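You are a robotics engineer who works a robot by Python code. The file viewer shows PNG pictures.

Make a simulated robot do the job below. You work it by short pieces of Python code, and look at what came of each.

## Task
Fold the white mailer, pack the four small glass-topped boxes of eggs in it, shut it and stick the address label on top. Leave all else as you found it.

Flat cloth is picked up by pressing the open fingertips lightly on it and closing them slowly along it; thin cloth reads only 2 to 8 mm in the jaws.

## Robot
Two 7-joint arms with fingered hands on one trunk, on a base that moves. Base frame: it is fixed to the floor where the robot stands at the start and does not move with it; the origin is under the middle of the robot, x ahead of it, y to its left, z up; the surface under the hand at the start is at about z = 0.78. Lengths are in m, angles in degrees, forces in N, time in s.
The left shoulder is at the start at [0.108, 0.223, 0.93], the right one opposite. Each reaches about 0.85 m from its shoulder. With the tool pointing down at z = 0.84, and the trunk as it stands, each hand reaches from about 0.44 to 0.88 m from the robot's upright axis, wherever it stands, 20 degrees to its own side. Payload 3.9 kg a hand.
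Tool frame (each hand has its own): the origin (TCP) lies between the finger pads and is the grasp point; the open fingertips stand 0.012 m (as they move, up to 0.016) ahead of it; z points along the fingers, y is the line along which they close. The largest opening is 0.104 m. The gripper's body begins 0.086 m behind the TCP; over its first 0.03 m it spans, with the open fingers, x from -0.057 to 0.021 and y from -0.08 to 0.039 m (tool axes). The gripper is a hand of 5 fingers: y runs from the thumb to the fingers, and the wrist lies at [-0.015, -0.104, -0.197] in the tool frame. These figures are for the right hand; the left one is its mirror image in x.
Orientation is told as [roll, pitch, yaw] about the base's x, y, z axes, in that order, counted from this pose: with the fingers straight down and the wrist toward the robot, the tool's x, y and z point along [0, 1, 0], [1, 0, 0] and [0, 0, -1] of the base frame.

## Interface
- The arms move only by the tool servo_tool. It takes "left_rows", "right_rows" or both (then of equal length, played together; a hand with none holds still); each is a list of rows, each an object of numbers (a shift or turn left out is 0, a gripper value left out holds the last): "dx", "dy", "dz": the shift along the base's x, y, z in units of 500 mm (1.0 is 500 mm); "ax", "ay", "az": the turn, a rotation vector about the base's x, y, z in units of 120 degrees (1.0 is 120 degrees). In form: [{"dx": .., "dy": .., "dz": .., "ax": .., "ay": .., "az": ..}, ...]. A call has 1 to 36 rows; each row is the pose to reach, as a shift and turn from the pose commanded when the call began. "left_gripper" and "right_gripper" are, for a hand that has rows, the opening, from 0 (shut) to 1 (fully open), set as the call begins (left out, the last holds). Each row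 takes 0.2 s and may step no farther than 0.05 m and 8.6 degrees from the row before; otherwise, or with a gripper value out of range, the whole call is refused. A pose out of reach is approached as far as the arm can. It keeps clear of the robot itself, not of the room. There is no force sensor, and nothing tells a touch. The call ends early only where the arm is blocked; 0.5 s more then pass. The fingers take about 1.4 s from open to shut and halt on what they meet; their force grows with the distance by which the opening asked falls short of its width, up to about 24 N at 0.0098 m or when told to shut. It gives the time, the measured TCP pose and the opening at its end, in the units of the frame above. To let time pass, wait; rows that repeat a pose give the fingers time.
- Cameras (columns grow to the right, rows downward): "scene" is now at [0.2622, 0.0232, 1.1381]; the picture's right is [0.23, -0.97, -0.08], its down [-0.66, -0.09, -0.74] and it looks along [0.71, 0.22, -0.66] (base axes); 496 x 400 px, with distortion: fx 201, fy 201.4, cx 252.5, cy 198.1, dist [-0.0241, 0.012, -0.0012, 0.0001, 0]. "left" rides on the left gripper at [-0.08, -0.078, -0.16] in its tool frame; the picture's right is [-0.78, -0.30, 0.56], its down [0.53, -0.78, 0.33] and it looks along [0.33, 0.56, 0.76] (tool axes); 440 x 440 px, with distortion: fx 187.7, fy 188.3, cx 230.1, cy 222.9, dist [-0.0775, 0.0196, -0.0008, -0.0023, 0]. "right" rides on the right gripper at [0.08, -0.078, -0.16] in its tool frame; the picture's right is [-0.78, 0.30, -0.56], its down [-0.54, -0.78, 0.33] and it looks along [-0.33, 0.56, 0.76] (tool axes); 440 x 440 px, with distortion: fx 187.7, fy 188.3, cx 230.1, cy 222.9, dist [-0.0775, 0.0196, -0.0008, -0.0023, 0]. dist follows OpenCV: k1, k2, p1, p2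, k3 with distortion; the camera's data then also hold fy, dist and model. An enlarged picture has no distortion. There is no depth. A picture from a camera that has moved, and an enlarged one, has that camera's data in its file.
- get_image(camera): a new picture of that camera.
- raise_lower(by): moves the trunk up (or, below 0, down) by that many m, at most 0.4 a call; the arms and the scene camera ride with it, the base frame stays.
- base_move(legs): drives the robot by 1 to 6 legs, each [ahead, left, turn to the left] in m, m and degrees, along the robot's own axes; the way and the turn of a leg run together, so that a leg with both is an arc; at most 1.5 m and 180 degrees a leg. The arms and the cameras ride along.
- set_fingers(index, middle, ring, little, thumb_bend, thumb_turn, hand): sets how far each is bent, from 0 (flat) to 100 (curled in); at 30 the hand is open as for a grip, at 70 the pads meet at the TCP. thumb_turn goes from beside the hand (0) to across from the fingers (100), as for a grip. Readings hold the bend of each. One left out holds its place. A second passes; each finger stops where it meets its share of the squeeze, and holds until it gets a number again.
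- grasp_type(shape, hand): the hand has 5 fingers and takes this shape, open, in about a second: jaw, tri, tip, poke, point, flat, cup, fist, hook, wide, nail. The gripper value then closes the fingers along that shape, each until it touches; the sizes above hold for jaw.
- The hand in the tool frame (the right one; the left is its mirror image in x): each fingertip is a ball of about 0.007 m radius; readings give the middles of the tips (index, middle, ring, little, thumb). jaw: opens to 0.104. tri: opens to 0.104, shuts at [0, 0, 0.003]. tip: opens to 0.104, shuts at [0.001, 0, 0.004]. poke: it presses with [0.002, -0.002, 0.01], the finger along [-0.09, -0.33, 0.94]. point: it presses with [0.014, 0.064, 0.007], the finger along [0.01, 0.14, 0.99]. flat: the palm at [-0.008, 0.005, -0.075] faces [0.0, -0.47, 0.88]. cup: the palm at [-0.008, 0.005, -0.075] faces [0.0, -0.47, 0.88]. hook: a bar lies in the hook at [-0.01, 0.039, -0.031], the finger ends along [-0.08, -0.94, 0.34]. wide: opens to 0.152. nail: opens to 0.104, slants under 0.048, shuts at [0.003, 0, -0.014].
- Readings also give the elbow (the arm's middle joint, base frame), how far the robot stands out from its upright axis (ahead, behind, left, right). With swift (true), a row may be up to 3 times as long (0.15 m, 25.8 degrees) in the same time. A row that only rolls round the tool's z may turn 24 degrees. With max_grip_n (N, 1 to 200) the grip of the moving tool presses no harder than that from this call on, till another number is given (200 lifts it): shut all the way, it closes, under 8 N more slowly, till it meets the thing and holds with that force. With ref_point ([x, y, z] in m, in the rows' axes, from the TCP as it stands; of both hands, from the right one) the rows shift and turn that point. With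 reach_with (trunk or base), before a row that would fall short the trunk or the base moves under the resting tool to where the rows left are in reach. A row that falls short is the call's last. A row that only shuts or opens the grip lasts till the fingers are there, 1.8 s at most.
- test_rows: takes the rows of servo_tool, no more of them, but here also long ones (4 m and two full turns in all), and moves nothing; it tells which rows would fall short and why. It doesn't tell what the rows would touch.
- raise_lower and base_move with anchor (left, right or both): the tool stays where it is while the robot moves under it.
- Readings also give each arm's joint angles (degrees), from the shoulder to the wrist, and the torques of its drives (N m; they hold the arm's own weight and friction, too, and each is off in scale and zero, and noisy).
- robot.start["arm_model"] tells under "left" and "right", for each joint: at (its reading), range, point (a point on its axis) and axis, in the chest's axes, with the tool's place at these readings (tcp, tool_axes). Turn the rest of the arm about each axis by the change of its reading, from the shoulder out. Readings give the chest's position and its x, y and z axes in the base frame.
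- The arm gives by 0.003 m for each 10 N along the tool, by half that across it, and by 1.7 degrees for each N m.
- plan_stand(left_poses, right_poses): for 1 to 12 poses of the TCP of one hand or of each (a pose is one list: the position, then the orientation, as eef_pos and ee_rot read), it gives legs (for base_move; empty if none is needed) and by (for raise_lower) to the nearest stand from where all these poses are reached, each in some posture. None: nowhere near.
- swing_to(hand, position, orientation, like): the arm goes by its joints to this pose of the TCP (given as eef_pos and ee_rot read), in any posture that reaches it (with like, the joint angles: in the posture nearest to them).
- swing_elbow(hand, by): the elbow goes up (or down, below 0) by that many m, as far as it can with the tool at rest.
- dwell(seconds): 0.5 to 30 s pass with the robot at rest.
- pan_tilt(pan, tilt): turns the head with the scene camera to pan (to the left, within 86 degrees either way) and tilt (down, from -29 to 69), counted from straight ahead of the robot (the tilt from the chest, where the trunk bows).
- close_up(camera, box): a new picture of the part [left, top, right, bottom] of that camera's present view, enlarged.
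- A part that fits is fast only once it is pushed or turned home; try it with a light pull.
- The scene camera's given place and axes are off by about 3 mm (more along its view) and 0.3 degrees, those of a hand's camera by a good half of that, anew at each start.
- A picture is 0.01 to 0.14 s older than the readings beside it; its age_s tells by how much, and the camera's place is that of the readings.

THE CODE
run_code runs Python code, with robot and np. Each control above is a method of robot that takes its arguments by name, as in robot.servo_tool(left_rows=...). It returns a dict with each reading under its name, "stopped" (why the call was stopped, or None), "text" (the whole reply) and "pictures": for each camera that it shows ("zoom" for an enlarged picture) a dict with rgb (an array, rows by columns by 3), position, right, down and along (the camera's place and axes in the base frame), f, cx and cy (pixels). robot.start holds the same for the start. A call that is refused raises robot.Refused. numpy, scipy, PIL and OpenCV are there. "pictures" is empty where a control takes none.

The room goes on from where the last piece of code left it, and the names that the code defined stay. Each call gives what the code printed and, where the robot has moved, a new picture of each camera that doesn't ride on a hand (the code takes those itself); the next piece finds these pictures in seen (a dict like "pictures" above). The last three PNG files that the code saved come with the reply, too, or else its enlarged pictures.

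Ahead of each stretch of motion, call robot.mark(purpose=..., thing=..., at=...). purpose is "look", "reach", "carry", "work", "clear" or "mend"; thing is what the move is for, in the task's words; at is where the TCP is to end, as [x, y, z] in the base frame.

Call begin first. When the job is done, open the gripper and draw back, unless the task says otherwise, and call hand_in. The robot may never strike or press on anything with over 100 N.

Request:
begin()

```text
The code runs in /workdir/runs/start0.
t: 0.0
left_eef_pos: [0.4457, 0.2756, 1.0246]
left_ee_rot: [0.0, 0.1, 0.0]
left_grip_width: 0.1038
left_shape: jaw
left_bend: [30.0, 30.0, 30.0, 30.0, 30.0, 97.0]
left_fingertips: [[-0.0061, 0.0577, 0.0031], [0.0112, 0.0585, 0.0036], [0.0277, 0.0605, 0.0004], [0.0433, 0.0574, -0.0194], [-0.0005, -0.0584, 0.0022]]
left_joint angles: [132.8, 58.7, -53.2, 113.4, 92.7, -115.3, 52.8]
left_joint torques: [9.62, -3.57, 4.2, -2.53, -0.56, 0.45, 0.02]
left_elbow: [0.2733, 0.4949, 1.0105]
right_eef_pos: [0.4096, -0.1518, 1.0718]
right_ee_rot: [0.1, 0.1, -0.1]
right_grip_width: 0.1036
right_shape: jaw
right_bend: [30.0, 30.0, 30.0, 30.0, 30.0, 97.0]
right_fingertips: [[0.0055, 0.0583, 0.0033], [-0.0109, 0.0585, 0.0037], [-0.0276, 0.0588, -0.0004], [-0.0437, 0.0571, -0.019], [0.0001, -0.0594, 0.0021]]
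right_joint angles: [150.1, 40.3, -64.1, 109.7, 102.3, -115.3, 72.7]
right_joint torques: [10.73, -2.34, 3.64, -3.56, -0.71, 0.21, 0.07]
right_elbow: [0.301, -0.422, 1.1034]
trunk travel left (down, up): [-0.075, 0.316]
robot x, y, heading: [-0.0009, 0.0004, -0.0]
stands out: [0.522, 0.452, 0.573, 0.495]
chest position: [0.072, 0.0007, 0.9434]
chest axes: [[0.9376, -0.0002, -0.3476], [0.0, 1.0, -0.0006], [0.3476, 0.0005, 0.9376]]
head pan, tilt: [14.1, 22.1]
at 0 s; pictures: scene
```

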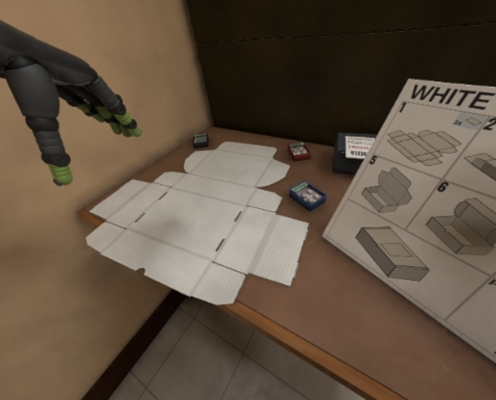

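```python
import json, os
from PIL import Image
print({k:(v if k not in('pictures','text') else None) for k,v in robot.start.items()})
p=robot.start['pictures']['scene']
print({k:v for k,v in p.items() if k!='rgb'})
r=robot.close_up(camera='scene',box=[70,110,330,320])
print({k:v for k,v in r['pictures']['zoom'].items() if k!='rgb'}, r['pictures']['zoom']['rgb'].shape)
r=robot.close_up(camera='scene',box=[310,70,496,380])
r=robot.close_up(camera='scene',box=[270,115,390,225])
```

```text
{'stopped': None, 'text': None, 't': 0.0, 'left_eef_pos': [0.4457, 0.2756, 1.0246], 'left_ee_rot': [0.0, 0.1, 0.0], 'left_grip_width': 0.1038, 'left_shape': 'jaw', 'left_bend': [30.0, 30.0, 30.0, 30.0, 30.0, 97.0], 'left_fingertips': [[-0.0061, 0.0577, 0.0031], [0.0112, 0.0585, 0.0036], [0.0277, 0.0605, 0.0004], [0.0433, 0.0574, -0.0194], [-0.0005, -0.0584, 0.0022]], 'left_joint angles': [132.8, 58.7, -53.2, 113.4, 92.7, -115.3, 52.8], 'left_joint torques': [9.62, -3.57, 4.2, -2.53, -0.56, 0.45, 0.02], 'left_elbow': [0.2733, 0.4949, 1.0105], 'right_eef_pos': [0.4096, -0.1518, 1.0718], 'right_ee_rot': [0.1, 0.1, -0.1], 'right_grip_width': 0.1036, 'right_shape': 'jaw', 'right_bend': [30.0, 30.0, 30.0, 30.0, 30.0, 97.0], 'right_fingertips': [[0.0055, 0.0583, 0.0033], [-0.0109, 0.0585, 0.0037], [-0.0276, 0.0588, -0.0004], [-0.0437, 0.0571, -0.019], [0.0001, -0.0594, 0.0021]], 'right_joint angles': [150.1, 40.3, -64.1, 109.7, 102.3, -115.3, 72.7], 'right_joint torques': [10.73, -2.34, 3.64, -3.56, -0.71, 0.21, 0.07], 'right_elbow': [0.301, -0.422, 1.1034], 'trunk travel left (down, up)': [-0.075, 0.316], 'robot x, y, heading': [-0.0009, 0.0004, -0.0], 'stands out': [0.522, 0.452, 0.573, 0.495], 'chest position': [0.072, 0.0007, 0.9434], 'chest axes': [[0.9376, -0.0002, -0.3476], [0.0, 1.0, -0.0006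], [0.3476, 0.0005, 0.9376]], 'head pan, tilt': [14.1, 22.1], 'pictures': None, 'arm_model': {'left': {'at': [132.76, 58.74, -53.17, 113.36, 92.71, -115.28, 52.8], 'range': [[-66.0, 170.0], [-23.0, 147.0], [-147.0, 147.0], [2.0, 144.0], [-164.0, 164.0], [-115.0, 115.0], [-172.0, 172.0]], 'point': [[0.0376, 0.153, 0.0001], [0.0376, 0.2225, 0.0002], [0.0749, 0.3065, 0.0349], [0.1639, 0.4942, 0.1341], [0.1653, 0.4369, 0.2146], [0.1519, 0.2887, 0.3565], [0.1983, 0.2887, 0.3269]], 'axis': [[0.0002, -1.0, -0.0005], [-0.6807, -0.0005, 0.7326], [-0.38, -0.8547, -0.3537], [0.9203, -0.3108, -0.2376], [0.0651, 0.7206, -0.6903], [-0.4288, -0.6044, -0.6714], [-0.8425, -0.0006, 0.5386]], 'slides': [False, False, False, False, False, False, False], 'tcp': [0.3186, 0.2738, 0.2081], 'tool_axes': [[-0.0004, 1.0, 0.0005], [0.9372, 0.0002, 0.3487], [0.3487, 0.0006, -0.9372]]}, 'right': {'at': [150.13, 40.31, -64.05, 109.68, 102.28, -115.26, 72.7], 'range': [[-66.0, 170.0], [-23.0, 147.0], [-147.0, 147.0], [2.0, 144.0], [-164.0, 164.0], [-115.0, 115.0], [-172.0, 172.0]], 'point': [[0.0376, -0.1541, 0.0], [0.0376, -0.2236, -0.0001], [0.0748, -0.2872, 0.065], [0.1597, -0.4219, 0.2312], [0.1456, -0.3459, 0.2928], [0.1016, -0.1684, 0.3869], [0.148, -0.1684, 0.3572]], 'axis': [[0.0002, -1.0, -0.0005], [0.8684, 0.0004, -0.4959], [0.3783, -0.6472, 0.6619], [-0.9211, -0.3339, 0.2], [-0.2137, 0.8632, 0.4574], [0.5138, -0.2989, 0.8041], [0.8426, -0.0004, -0.5385]], 'slides': [False, False, False, False, False, False, False], 'tcp': [0.2683, -0.1534, 0.2384], 'tool_axes': [[0.0012, 1.0, 0.0011], [0.9372, -0.0015, 0.3488], [0.3488, 0.0006, -0.9372]]}}}
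{'position': array([0.2622, 0.0232, 1.1381]), 'right': array([ 0.2276, -0.9701, -0.0838]), 'down': array([-0.6638, -0.0916, -0.7423]), 'along': array([ 0.7124,  0.2246, -0.6649]), 'f': 201.0, 'cx': 252.5, 'cy': 198.1, 'fy': 201.4, 'dist': array([-0.0241,  0.012 , -0.0012,  0.0001,  0.    ]), 'model': 'radial', 'age_s': 0.085}
{'position': array([0.2622, 0.0232, 1.1381]), 'right': array([ 0.2276, -0.9701, -0.0838]), 'down': array([-0.6638, -0.0916, -0.7423]), 'along': array([ 0.7124,  0.2246, -0.6649]), 'f': 373.3, 'cx': 346.9, 'cy': 164.6, 'age_s': 0.085} (394, 496, 3)
at 0 s; pictures: 002_zoom.png, 003_zoom.png, 004_zoom.png
```

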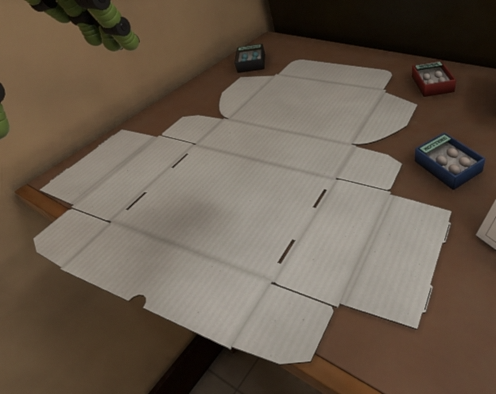

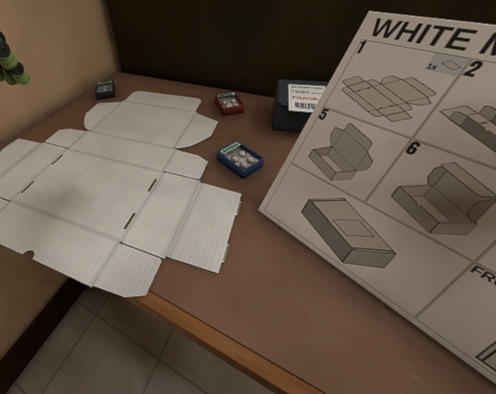

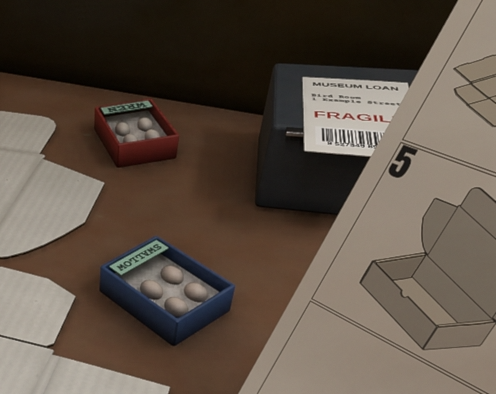

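```python
for c in ('left','right'):
    r=robot.get_image(camera=c)
    p=r['pictures'][c]
    print({k:v for k,v in p.items() if k!='rgb'})
    Image.fromarray(p['rgb']).resize((880,880),Image.LANCZOS).save(f'{c}0.png')
```

```text
{'position': array([0.3692, 0.1959, 1.1842]), 'right': array([-0.296 , -0.7766, -0.5562]), 'down': array([-0.777 ,  0.5344, -0.3327]), 'along': array([ 0.5556,  0.3337, -0.7616]), 'f': 187.7, 'cx': 230.1, 'cy': 222.9, 'fy': 188.3, 'dist': array([-0.0775,  0.0196, -0.0008, -0.0023,  0.    ]), 'model': 'radial', 'age_s': 0.097}
{'position': array([ 0.3325, -0.0709,  1.2315]), 'right': array([ 0.2954, -0.777 ,  0.5559]), 'down': array([-0.7779, -0.5334, -0.3321]), 'along': array([ 0.5545, -0.3344, -0.762 ]), 'f': 187.7, 'cx': 230.1, 'cy': 222.9, 'fy': 188.3, 'dist': array([-0.0775,  0.0196, -0.0008, -0.0023,  0.    ]), 'model': 'radial', 'age_s': 0.091}
at 0 s; pictures: left0.png, right0.png
```

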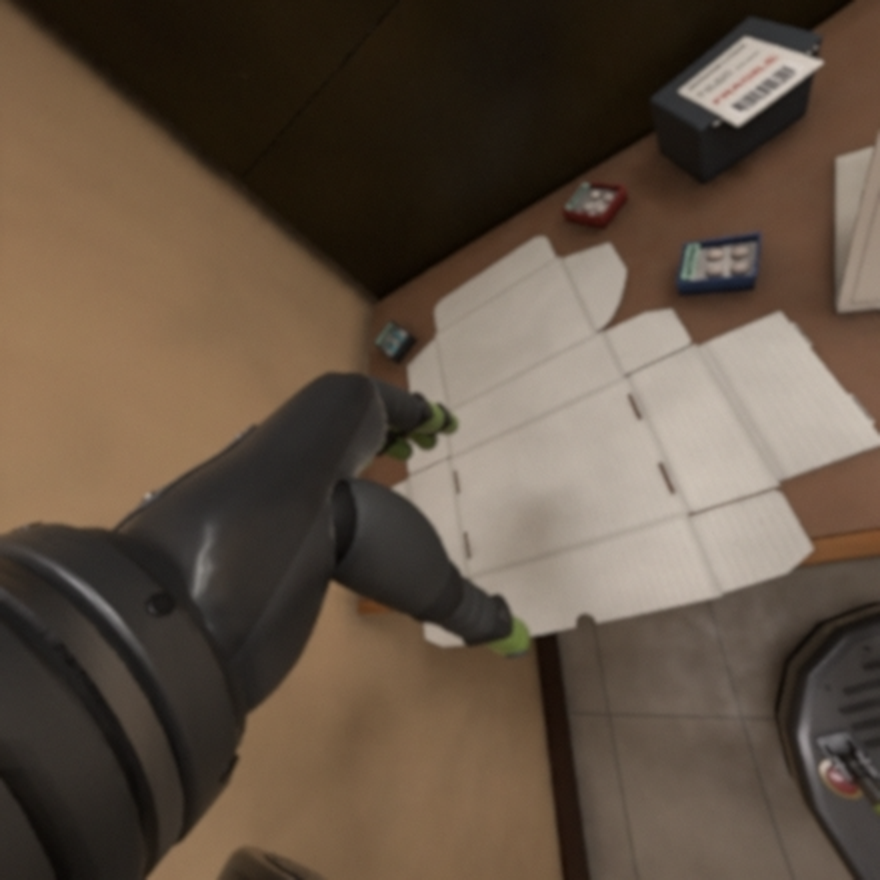

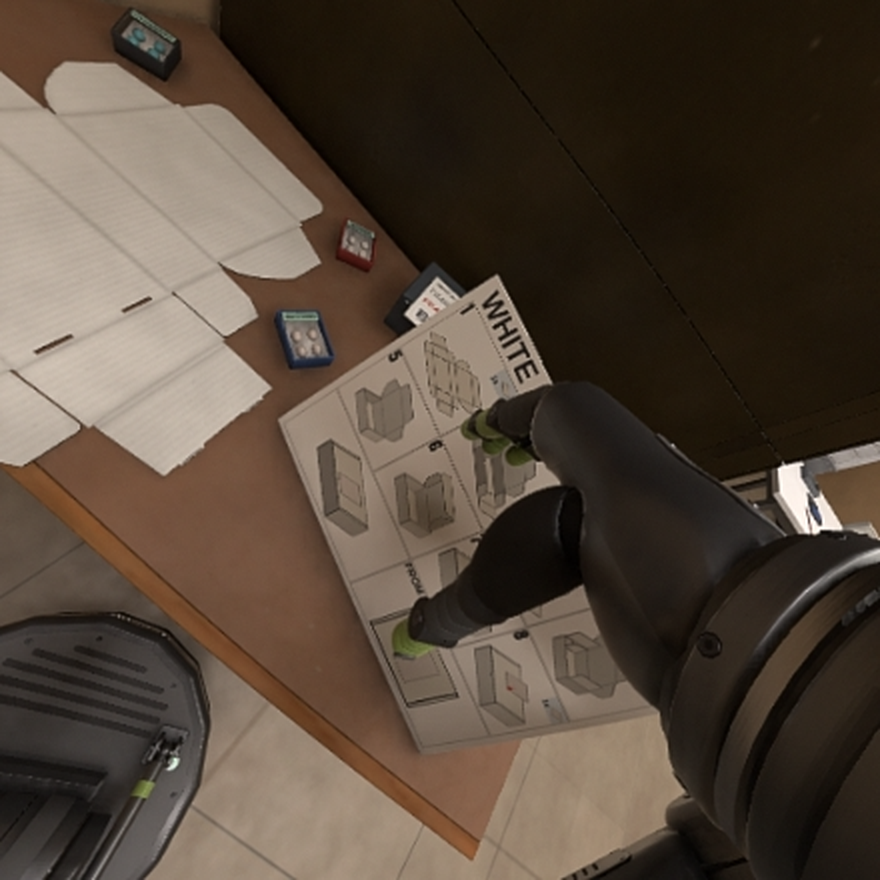

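```python
S0=robot.start['pictures']['scene']
robot.mark(purpose='look',thing='the folding instructions',at=[0.41,-0.152,1.072])
r=robot.pan_tilt(pan=-35,tilt=15)
print(r['text'])
S1=r['pictures']['scene']
```

```text
t: 1.6
left_eef_pos: [0.4458, 0.2759, 1.0244]
left_ee_rot: [-0.1, 0.1, 0.0]
left_grip_width: 0.1038
left_shape: jaw
left_bend: [30.0, 30.0, 30.0, 30.0, 30.0, 97.0]
left_fingertips: [[-0.0061, 0.0577, 0.0031], [0.0112, 0.0585, 0.0036], [0.0277, 0.0605, 0.0004], [0.0433, 0.0574, -0.0194], [-0.0005, -0.0584, 0.0022]]
left_joint angles: [132.7, 58.8, -53.2, 113.3, 92.7, -115.3, 52.7]
left_joint torques: [9.88, -3.53, 4.0, -2.4, -0.59, 0.5, -0.02]
left_elbow: [0.2733, 0.4949, 1.0105]
right_eef_pos: [0.4097, -0.1515, 1.0719]
right_ee_rot: [0.0, 0.1, -0.1]
right_grip_width: 0.1036
right_shape: jaw
right_bend: [30.0, 30.0, 30.0, 30.0, 30.0, 97.0]
right_fingertips: [[0.0055, 0.0583, 0.0033], [-0.0109, 0.0585, 0.0037], [-0.0276, 0.0588, -0.0004], [-0.0437, 0.0571, -0.019], [0.0001, -0.0594, 0.0021]]
right_joint angles: [150.1, 40.2, -64.1, 109.6, 102.3, -115.3, 72.7]
right_joint torques: [10.59, -2.24, 4.06, -3.64, -0.7, 0.2, 0.08]
right_elbow: [0.301, -0.422, 1.1034]
trunk travel left (down, up): [-0.075, 0.316]
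robot x, y, heading: [-0.0009, 0.0004, -0.0]
stands out: [0.522, 0.452, 0.573, 0.494]
chest position: [0.072, 0.0007, 0.9434]
chest axes: [[0.9376, -0.0002, -0.3476], [0.0, 1.0, -0.0005], [0.3476, 0.0005, 0.9376]]
head pan, tilt: [-35.0, 15.0]
Traceback (most recent call last):
  File "code3", line 6, in <module>
    S1=r['pictures']['scene']
       ~~~~~~~~~~~~~^^^^^^^^^
KeyError: 'scene'
at 2 s; pictures: scene
```

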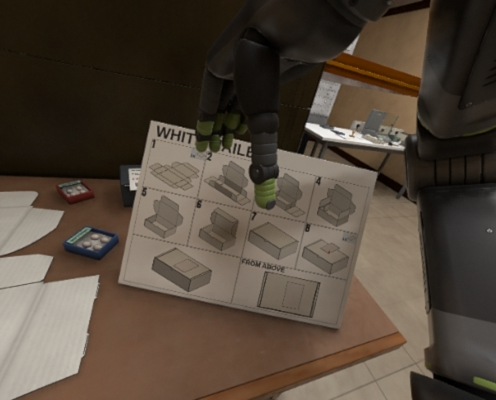

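```python
S1=seen['scene']
for i,b in enumerate([[135,135,265,245],[245,150,375,280],[120,230,350,335]]):
    r=robot.close_up(camera='scene',box=b)
    Image.fromarray(r['pictures']['zoom']['rgb']).resize((992,788),Image.LANCZOS).save(f'z{i}.png')
```

```text
at 2 s; pictures: z0.png, z1.png, z2.png
```

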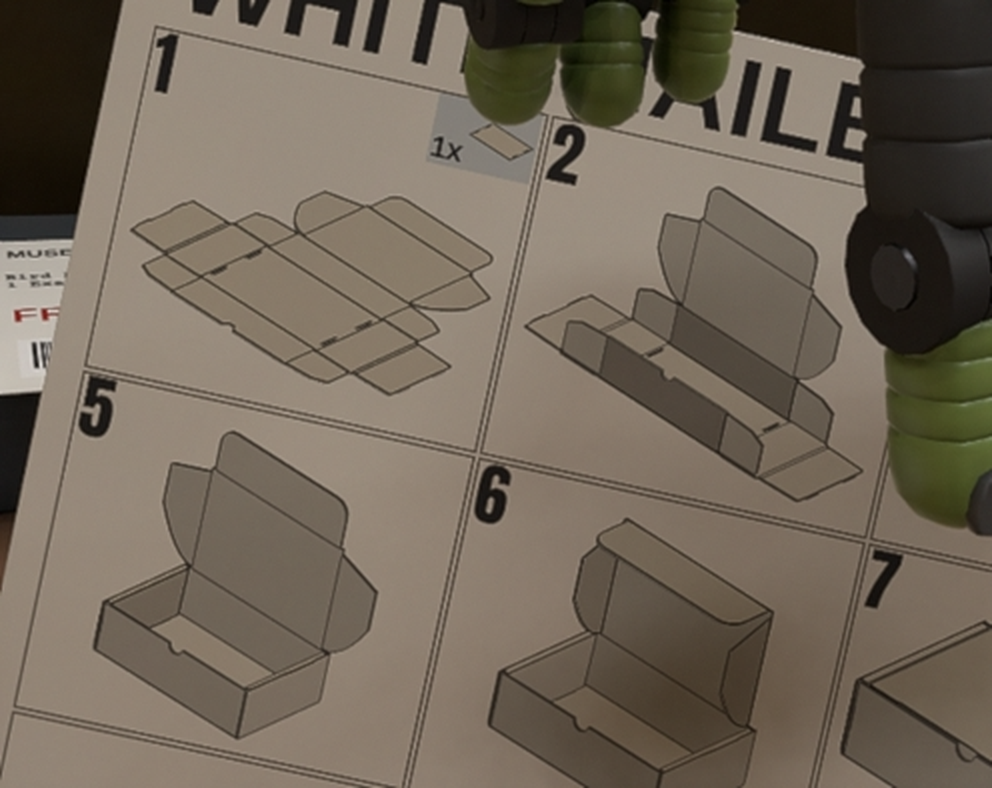

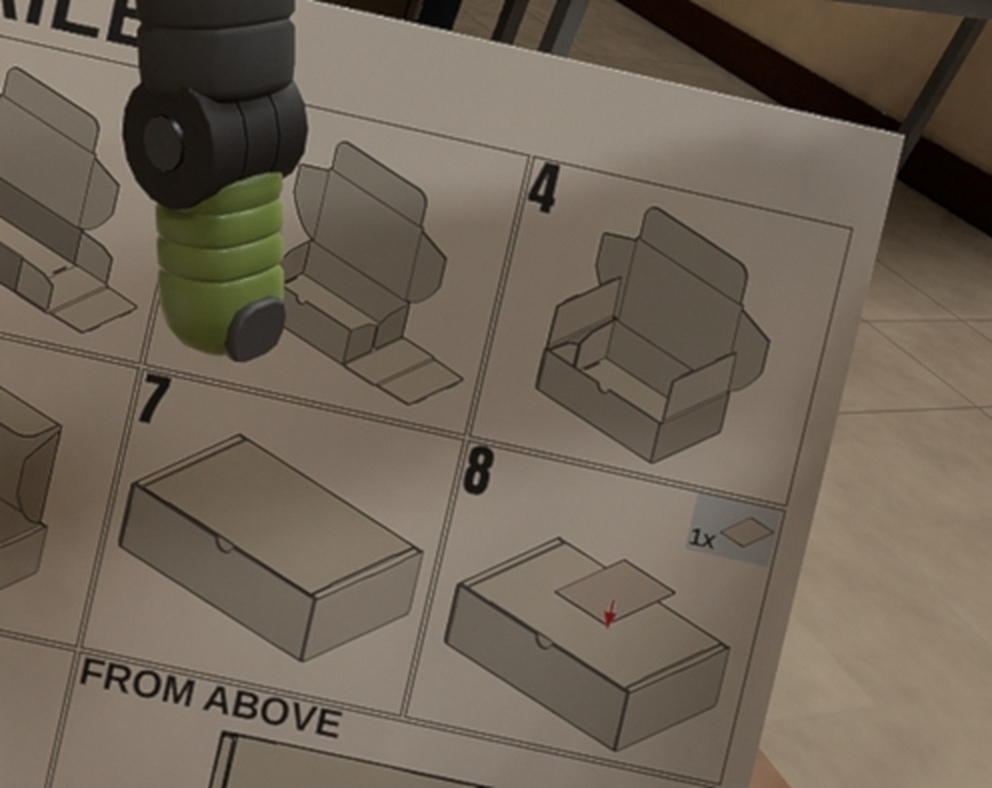

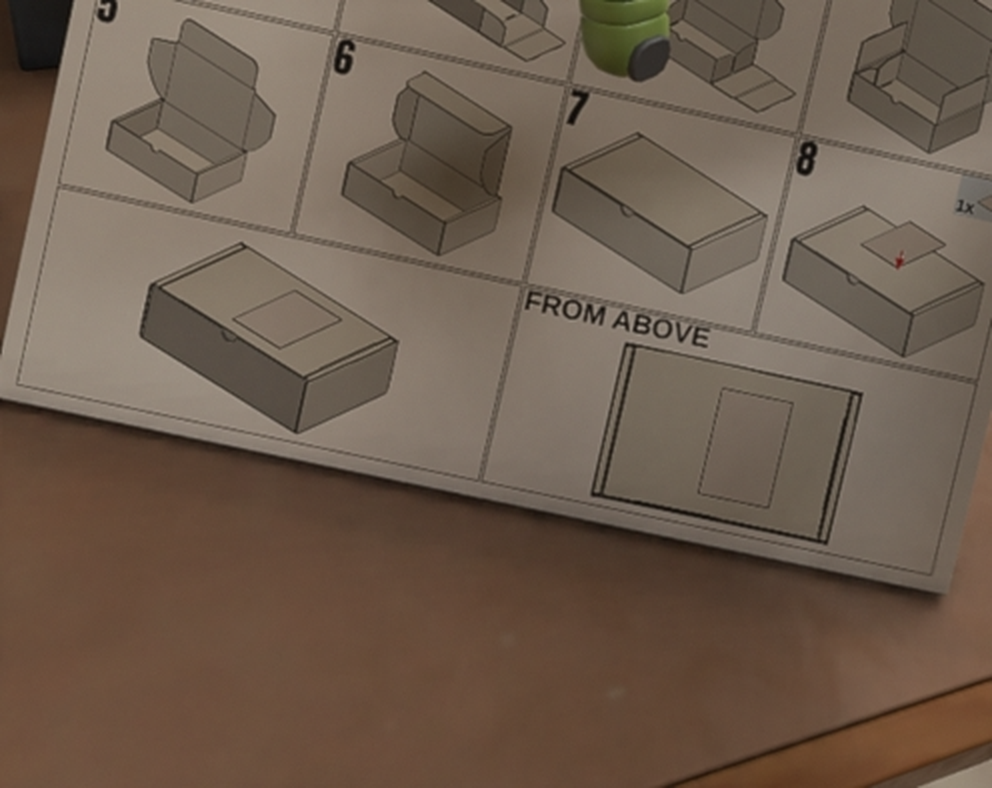

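```python
def zoom(cam,box,name,scale=2):
    r=robot.close_up(camera=cam,box=box)
    p=r['pictures']['zoom']
    im=Image.fromarray(p['rgb']); im=im.resize((int(im.width*scale),int(im.height*scale)),Image.LANCZOS); im.save(name)
    return p
zl=zoom('left',[300,0,440,170],'z0.png')
zr=zoom('right',[100,90,300,290],'z1.png')
zs=zoom('scene',[0,140,170,280],'z2.png')
```

```text
at 2 s; pictures: z0.png, z1.png, z2.png
```

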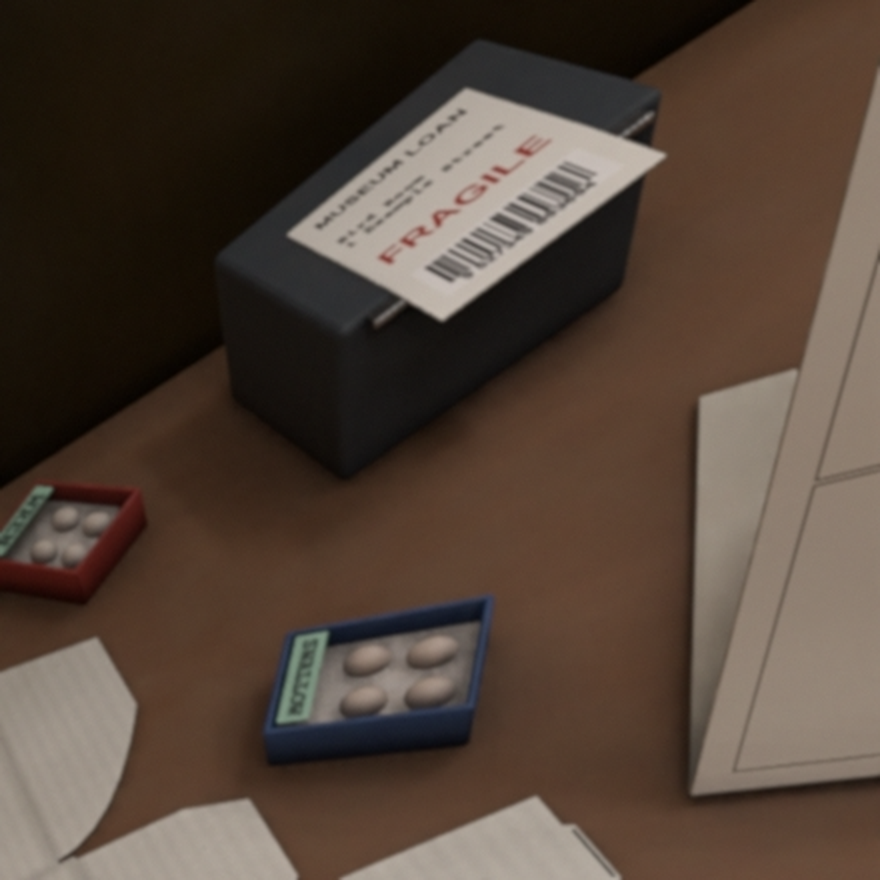

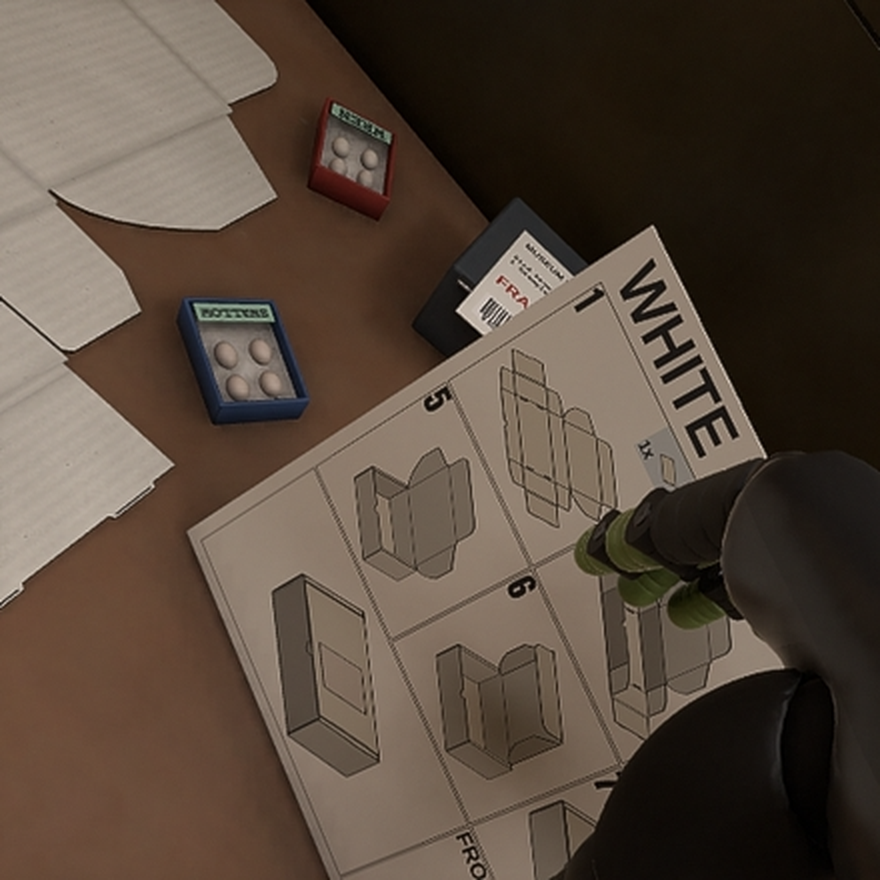

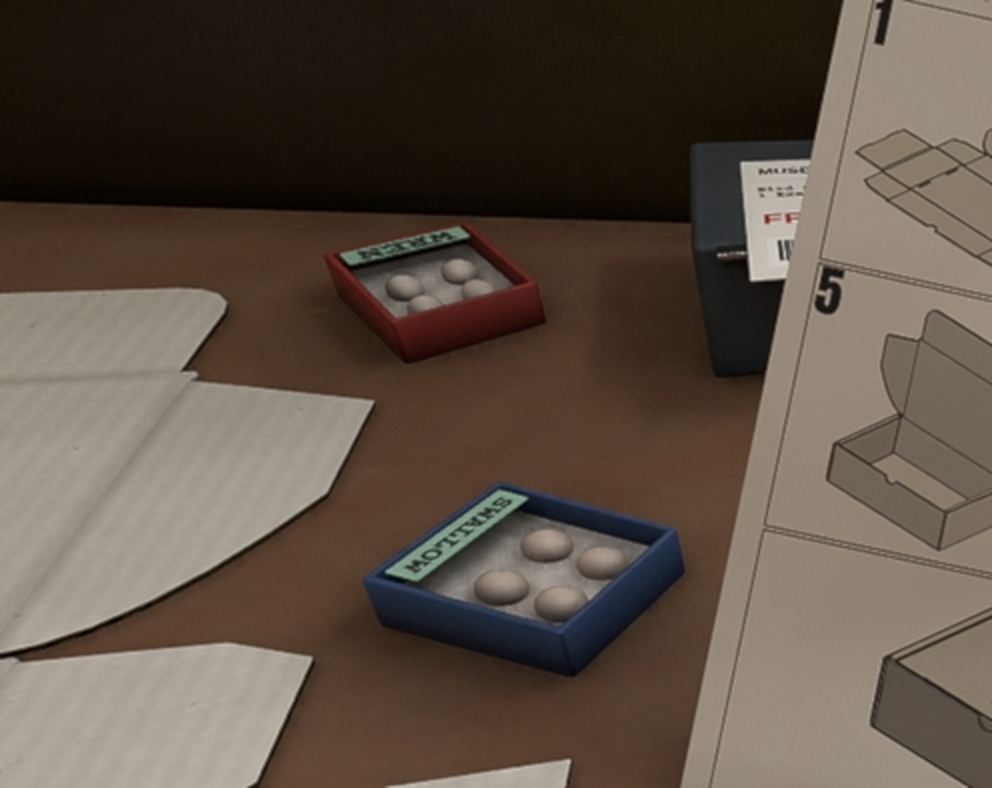

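```python
import cv2
def ray(p,u,v):
    if 'dist' in p and p.get('dist') is not None:
        K=np.array([[p['f'],0,p['cx']],[0,p.get('fy',p['f']),p['cy']],[0,0,1.]])
        x,y=cv2.undistortPointsIter(np.array([[[u,v]]],float),K,np.array(p['dist'],float),None,None,(3,50,1e-9))[0,0]
    else:
        x=(u-p['cx'])/p['f']; y=(v-p['cy'])/p.get('fy',p['f'])
    d=np.array(p['along'])+x*np.array(p['right'])+y*np.array(p['down'])
    return np.array(p['position']),d/np.linalg.norm(d)
def bp(p,u,v,z=0.78):
    o,d=ray(p,u,v); return o+d*(z-o[2])/d[2]
def proj(p,X):
    X=np.atleast_2d(X)-np.array(p['position'])
    c=np.stack([X@p['right'],X@p['down'],X@p['along']],1)
    x=c[:,0]/c[:,2]; y=c[:,1]/c[:,2]
    if p.get('dist') is not None:
        k1,k2,p1,p2,k3=p['dist']; r2=x*x+y*y; s=1+k1*r2+k2*r2*r2+k3*r2**3
        x,y=x*s+2*p1*x*y+p2*(r2+2*x*x), y*s+p1*(r2+2*y*y)+2*p2*x*y
    return np.stack([p['cx']+p['f']*x,p['cy']+p.get('fy',p['f'])*y],1)
def tri(obs):
    A=np.zeros((3,3));b=np.zeros(3);R=[]
    for p,u,v in obs:
        o,d=ray(p,u,v);M=np.eye(3)-np.outer(d,d);A+=M;b+=M@o;R.append((o,M))
    X=np.linalg.solve(A,b); return X,[round(float(np.linalg.norm(M@(X-o))),4) for o,M in R]
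L0=robot.get_image(camera='left')['pictures']['left']; R0=robot.get_image(camera='right')['pictures']['right']
np.set_printoptions(precision=4,suppress=True,linewidth=150)
robot.mark(purpose='look',thing='the white mailer',at=[0.446,0.276,1.024])
r=robot.pan_tilt(pan=35,tilt=25)
```

```text
at 3 s; pictures: scene
```

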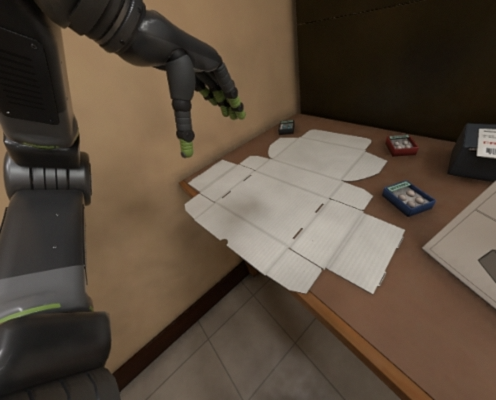

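```python
S2=seen['scene']
Z={}
Z['a']=zoom('scene',[175,150,315,262],'z0.png',2.5)
Z['b']=zoom('scene',[265,185,415,305],'z1.png',2.5)
Z['c']=zoom('scene',[255,105,405,225],'z2.png',2.5)
for k in Z: print({a:b for a,b in Z[k].items() if a!='rgb'},Z[k]['rgb'].shape)
```

```text
{'position': array([0.247 , 0.0534, 1.1387]), 'right': array([ 0.5369, -0.82  , -0.1985]), 'down': array([-0.6397, -0.2422, -0.7295]), 'along': array([ 0.55  ,  0.5186, -0.6546]), 'f': 705.3, 'cx': 274.5, 'cy': 168.8, 'age_s': 0.09} (394, 496, 3)
{'position': array([0.247 , 0.0534, 1.1387]), 'right': array([ 0.5369, -0.82  , -0.1985]), 'down': array([-0.6397, -0.2422, -0.7295]), 'along': array([ 0.55  ,  0.5186, -0.6546]), 'f': 652.4, 'cx': -39.6, 'cy': 42.4, 'age_s': 0.09} (394, 496, 3)
{'position': array([0.247 , 0.0534, 1.1387]), 'right': array([ 0.5369, -0.82  , -0.1985]), 'down': array([-0.6397, -0.2422, -0.7295]), 'along': array([ 0.55  ,  0.5186, -0.6546]), 'f': 655.1, 'cx': -7.3, 'cy': 305.3, 'age_s': 0.09} (394, 496, 3)
at 3 s; pictures: z0.png, z1.png, z2.png
```

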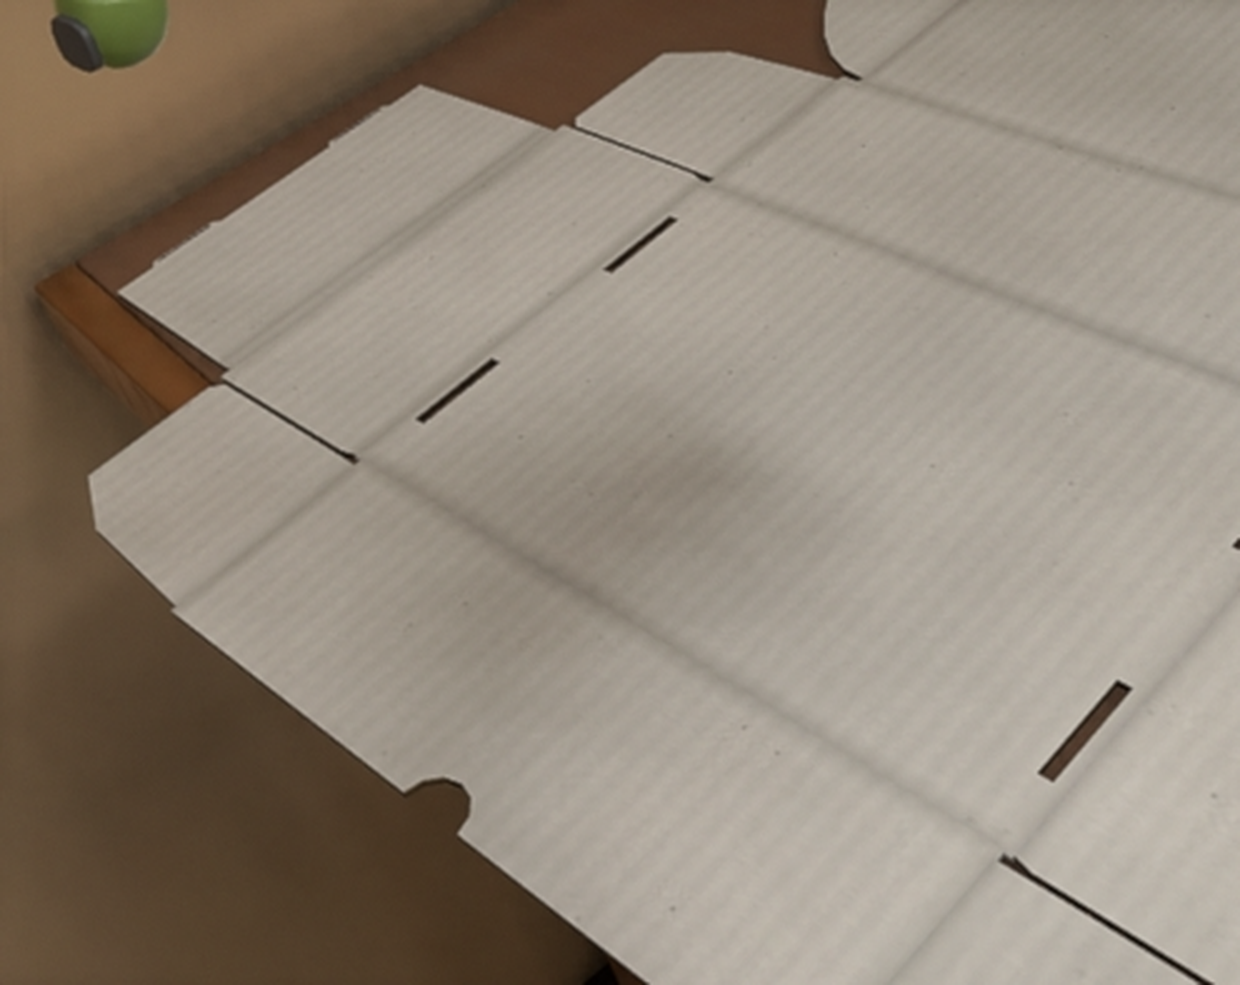

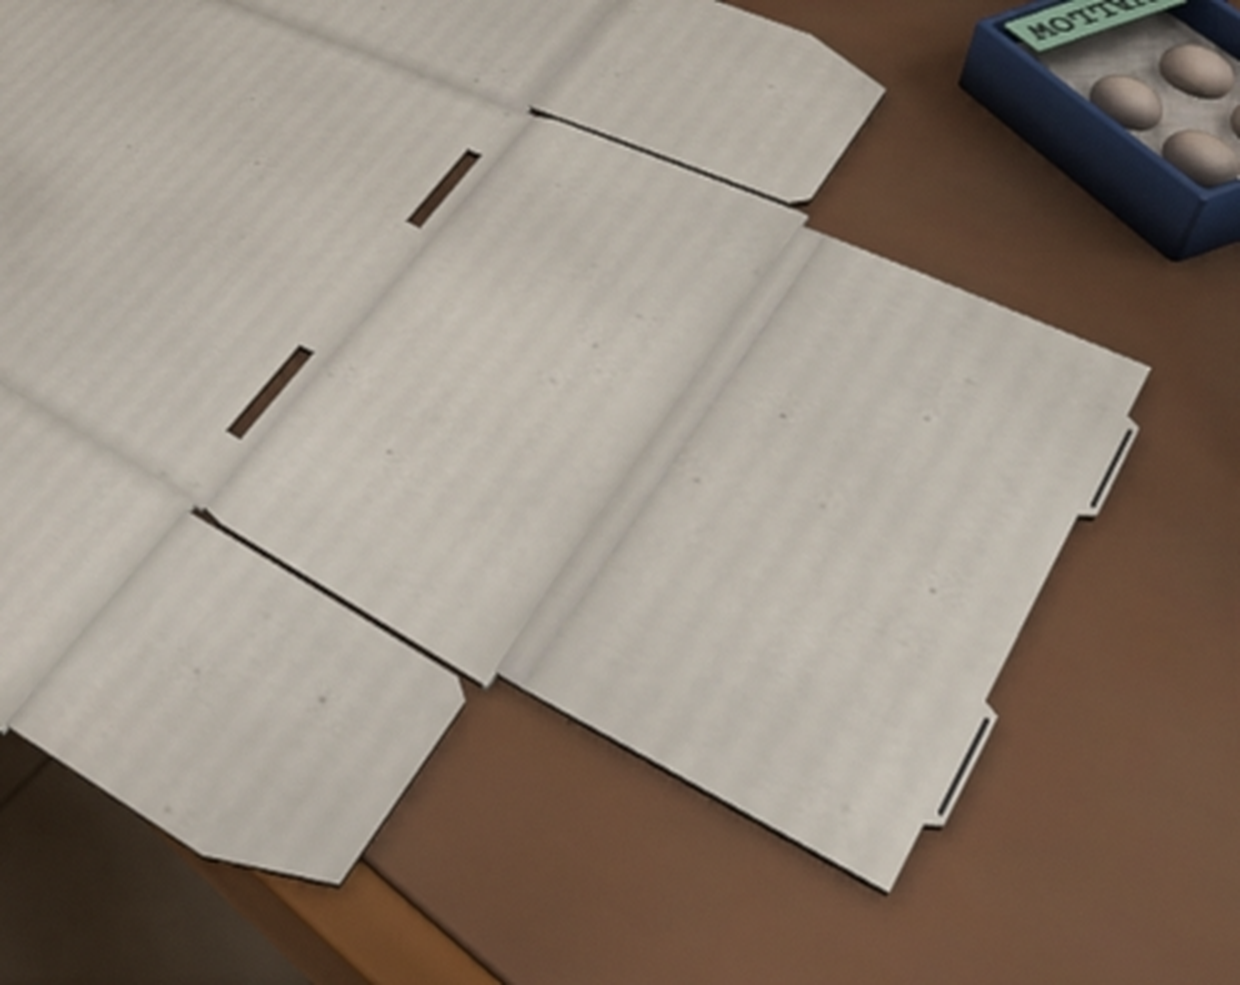

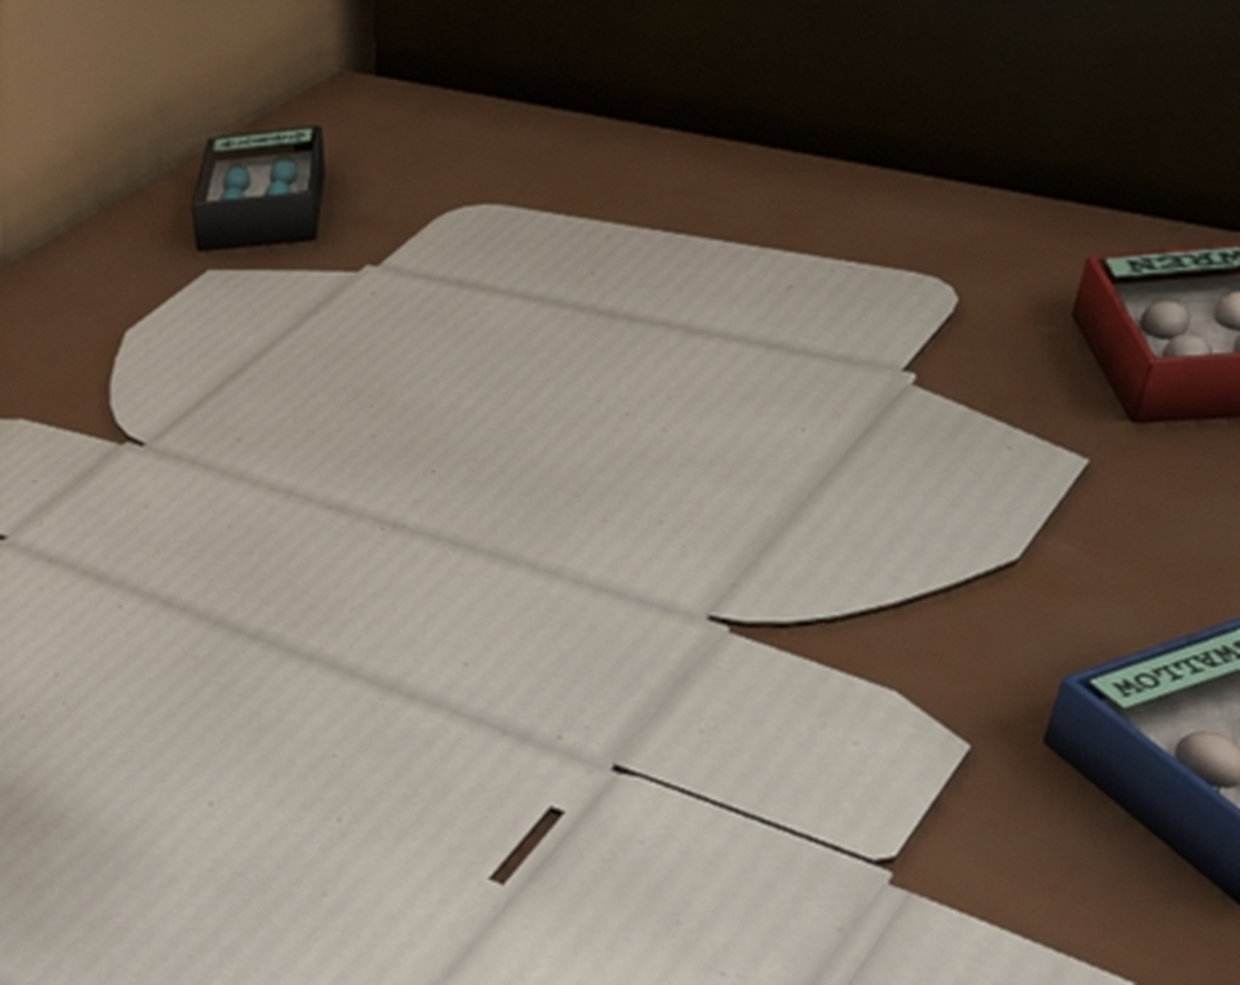

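```python
def s(u,v,k=2.5): return ((u+.5)/k-.5,(v+.5)/k-.5)
zl=zoom('left',[290,130,440,320],'z0.png',2.5); zr=zoom('right',[0,100,150,250],'z1.png',2.5)
def ortho(ps,org,ex,ey,ur,vr,z=0.782,res=0.001,name='o.png',grid=0.05):
    # image: up = ex (ur range), left = ey (vr range)
    U=np.arange(ur[1],ur[0],-res); V=np.arange(vr[1],vr[0],-res)
    UU,VV=np.meshgrid(U,V,indexing='ij')
    P=np.array([org[0],org[1],z])+UU[...,None]*np.array([ex[0],ex[1],0])+VV[...,None]*np.array([ey[0],ey[1],0])
    out=np.zeros(UU.shape+(3,),np.uint8)
    for p in ps:
        Pf=P.reshape(-1,3)
        q=proj(p,Pf).reshape(UU.shape+(2,)).astype(np.float32)
        fr=((Pf-p['position'])@p['along']).reshape(UU.shape)>0.02
        im=cv2.remap(p['rgb'],q[...,0],q[...,1],cv2.INTER_CUBIC)
        h,w=p['rgb'].shape[:2]
        m=fr&(q[...,0]>=0)&(q[...,0]<=w-1)&(q[...,1]>=0)&(q[...,1]<=h-1)
        out[m]=im[m]
    out=np.ascontiguousarray(out)
    if grid:
        ov=out.copy()
        for u in np.arange(np.ceil(ur[0]/grid)*grid,ur[1],grid):
            y=int(round((ur[1]-u)/res)); cv2.line(ov,(0,y),(out.shape[1],y),(0,200,255),1); cv2.putText(out,f'{u:.2f}',(2,y-2),0,0.4,(255,255,0),1)
        for v in np.arange(np.ceil(vr[0]/grid)*grid,vr[1],grid):
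            x=int(round((vr[1]-v)/res)); cv2.line(ov,(x,0),(x,out.shape[0]),(0,200,255),1); cv2.putText(out,f'{v:.2f}',(x+2,12),0,0.4,(255,255,0),1)
        out=cv2.addWeighted(out,0.75,ov,0.25,0)
    Image.fromarray(out).save(name)
    return out
_=ortho([S1,S0,S2,Z['a'],Z['b'],Z['c']],(0,0),(1,0),(0,1),(0.1,1.1),(-0.5,0.75),res=0.001,name='o.png',grid=0.1)
```

```text
at 3 s; pictures: z0.png, z1.png, o.png
```

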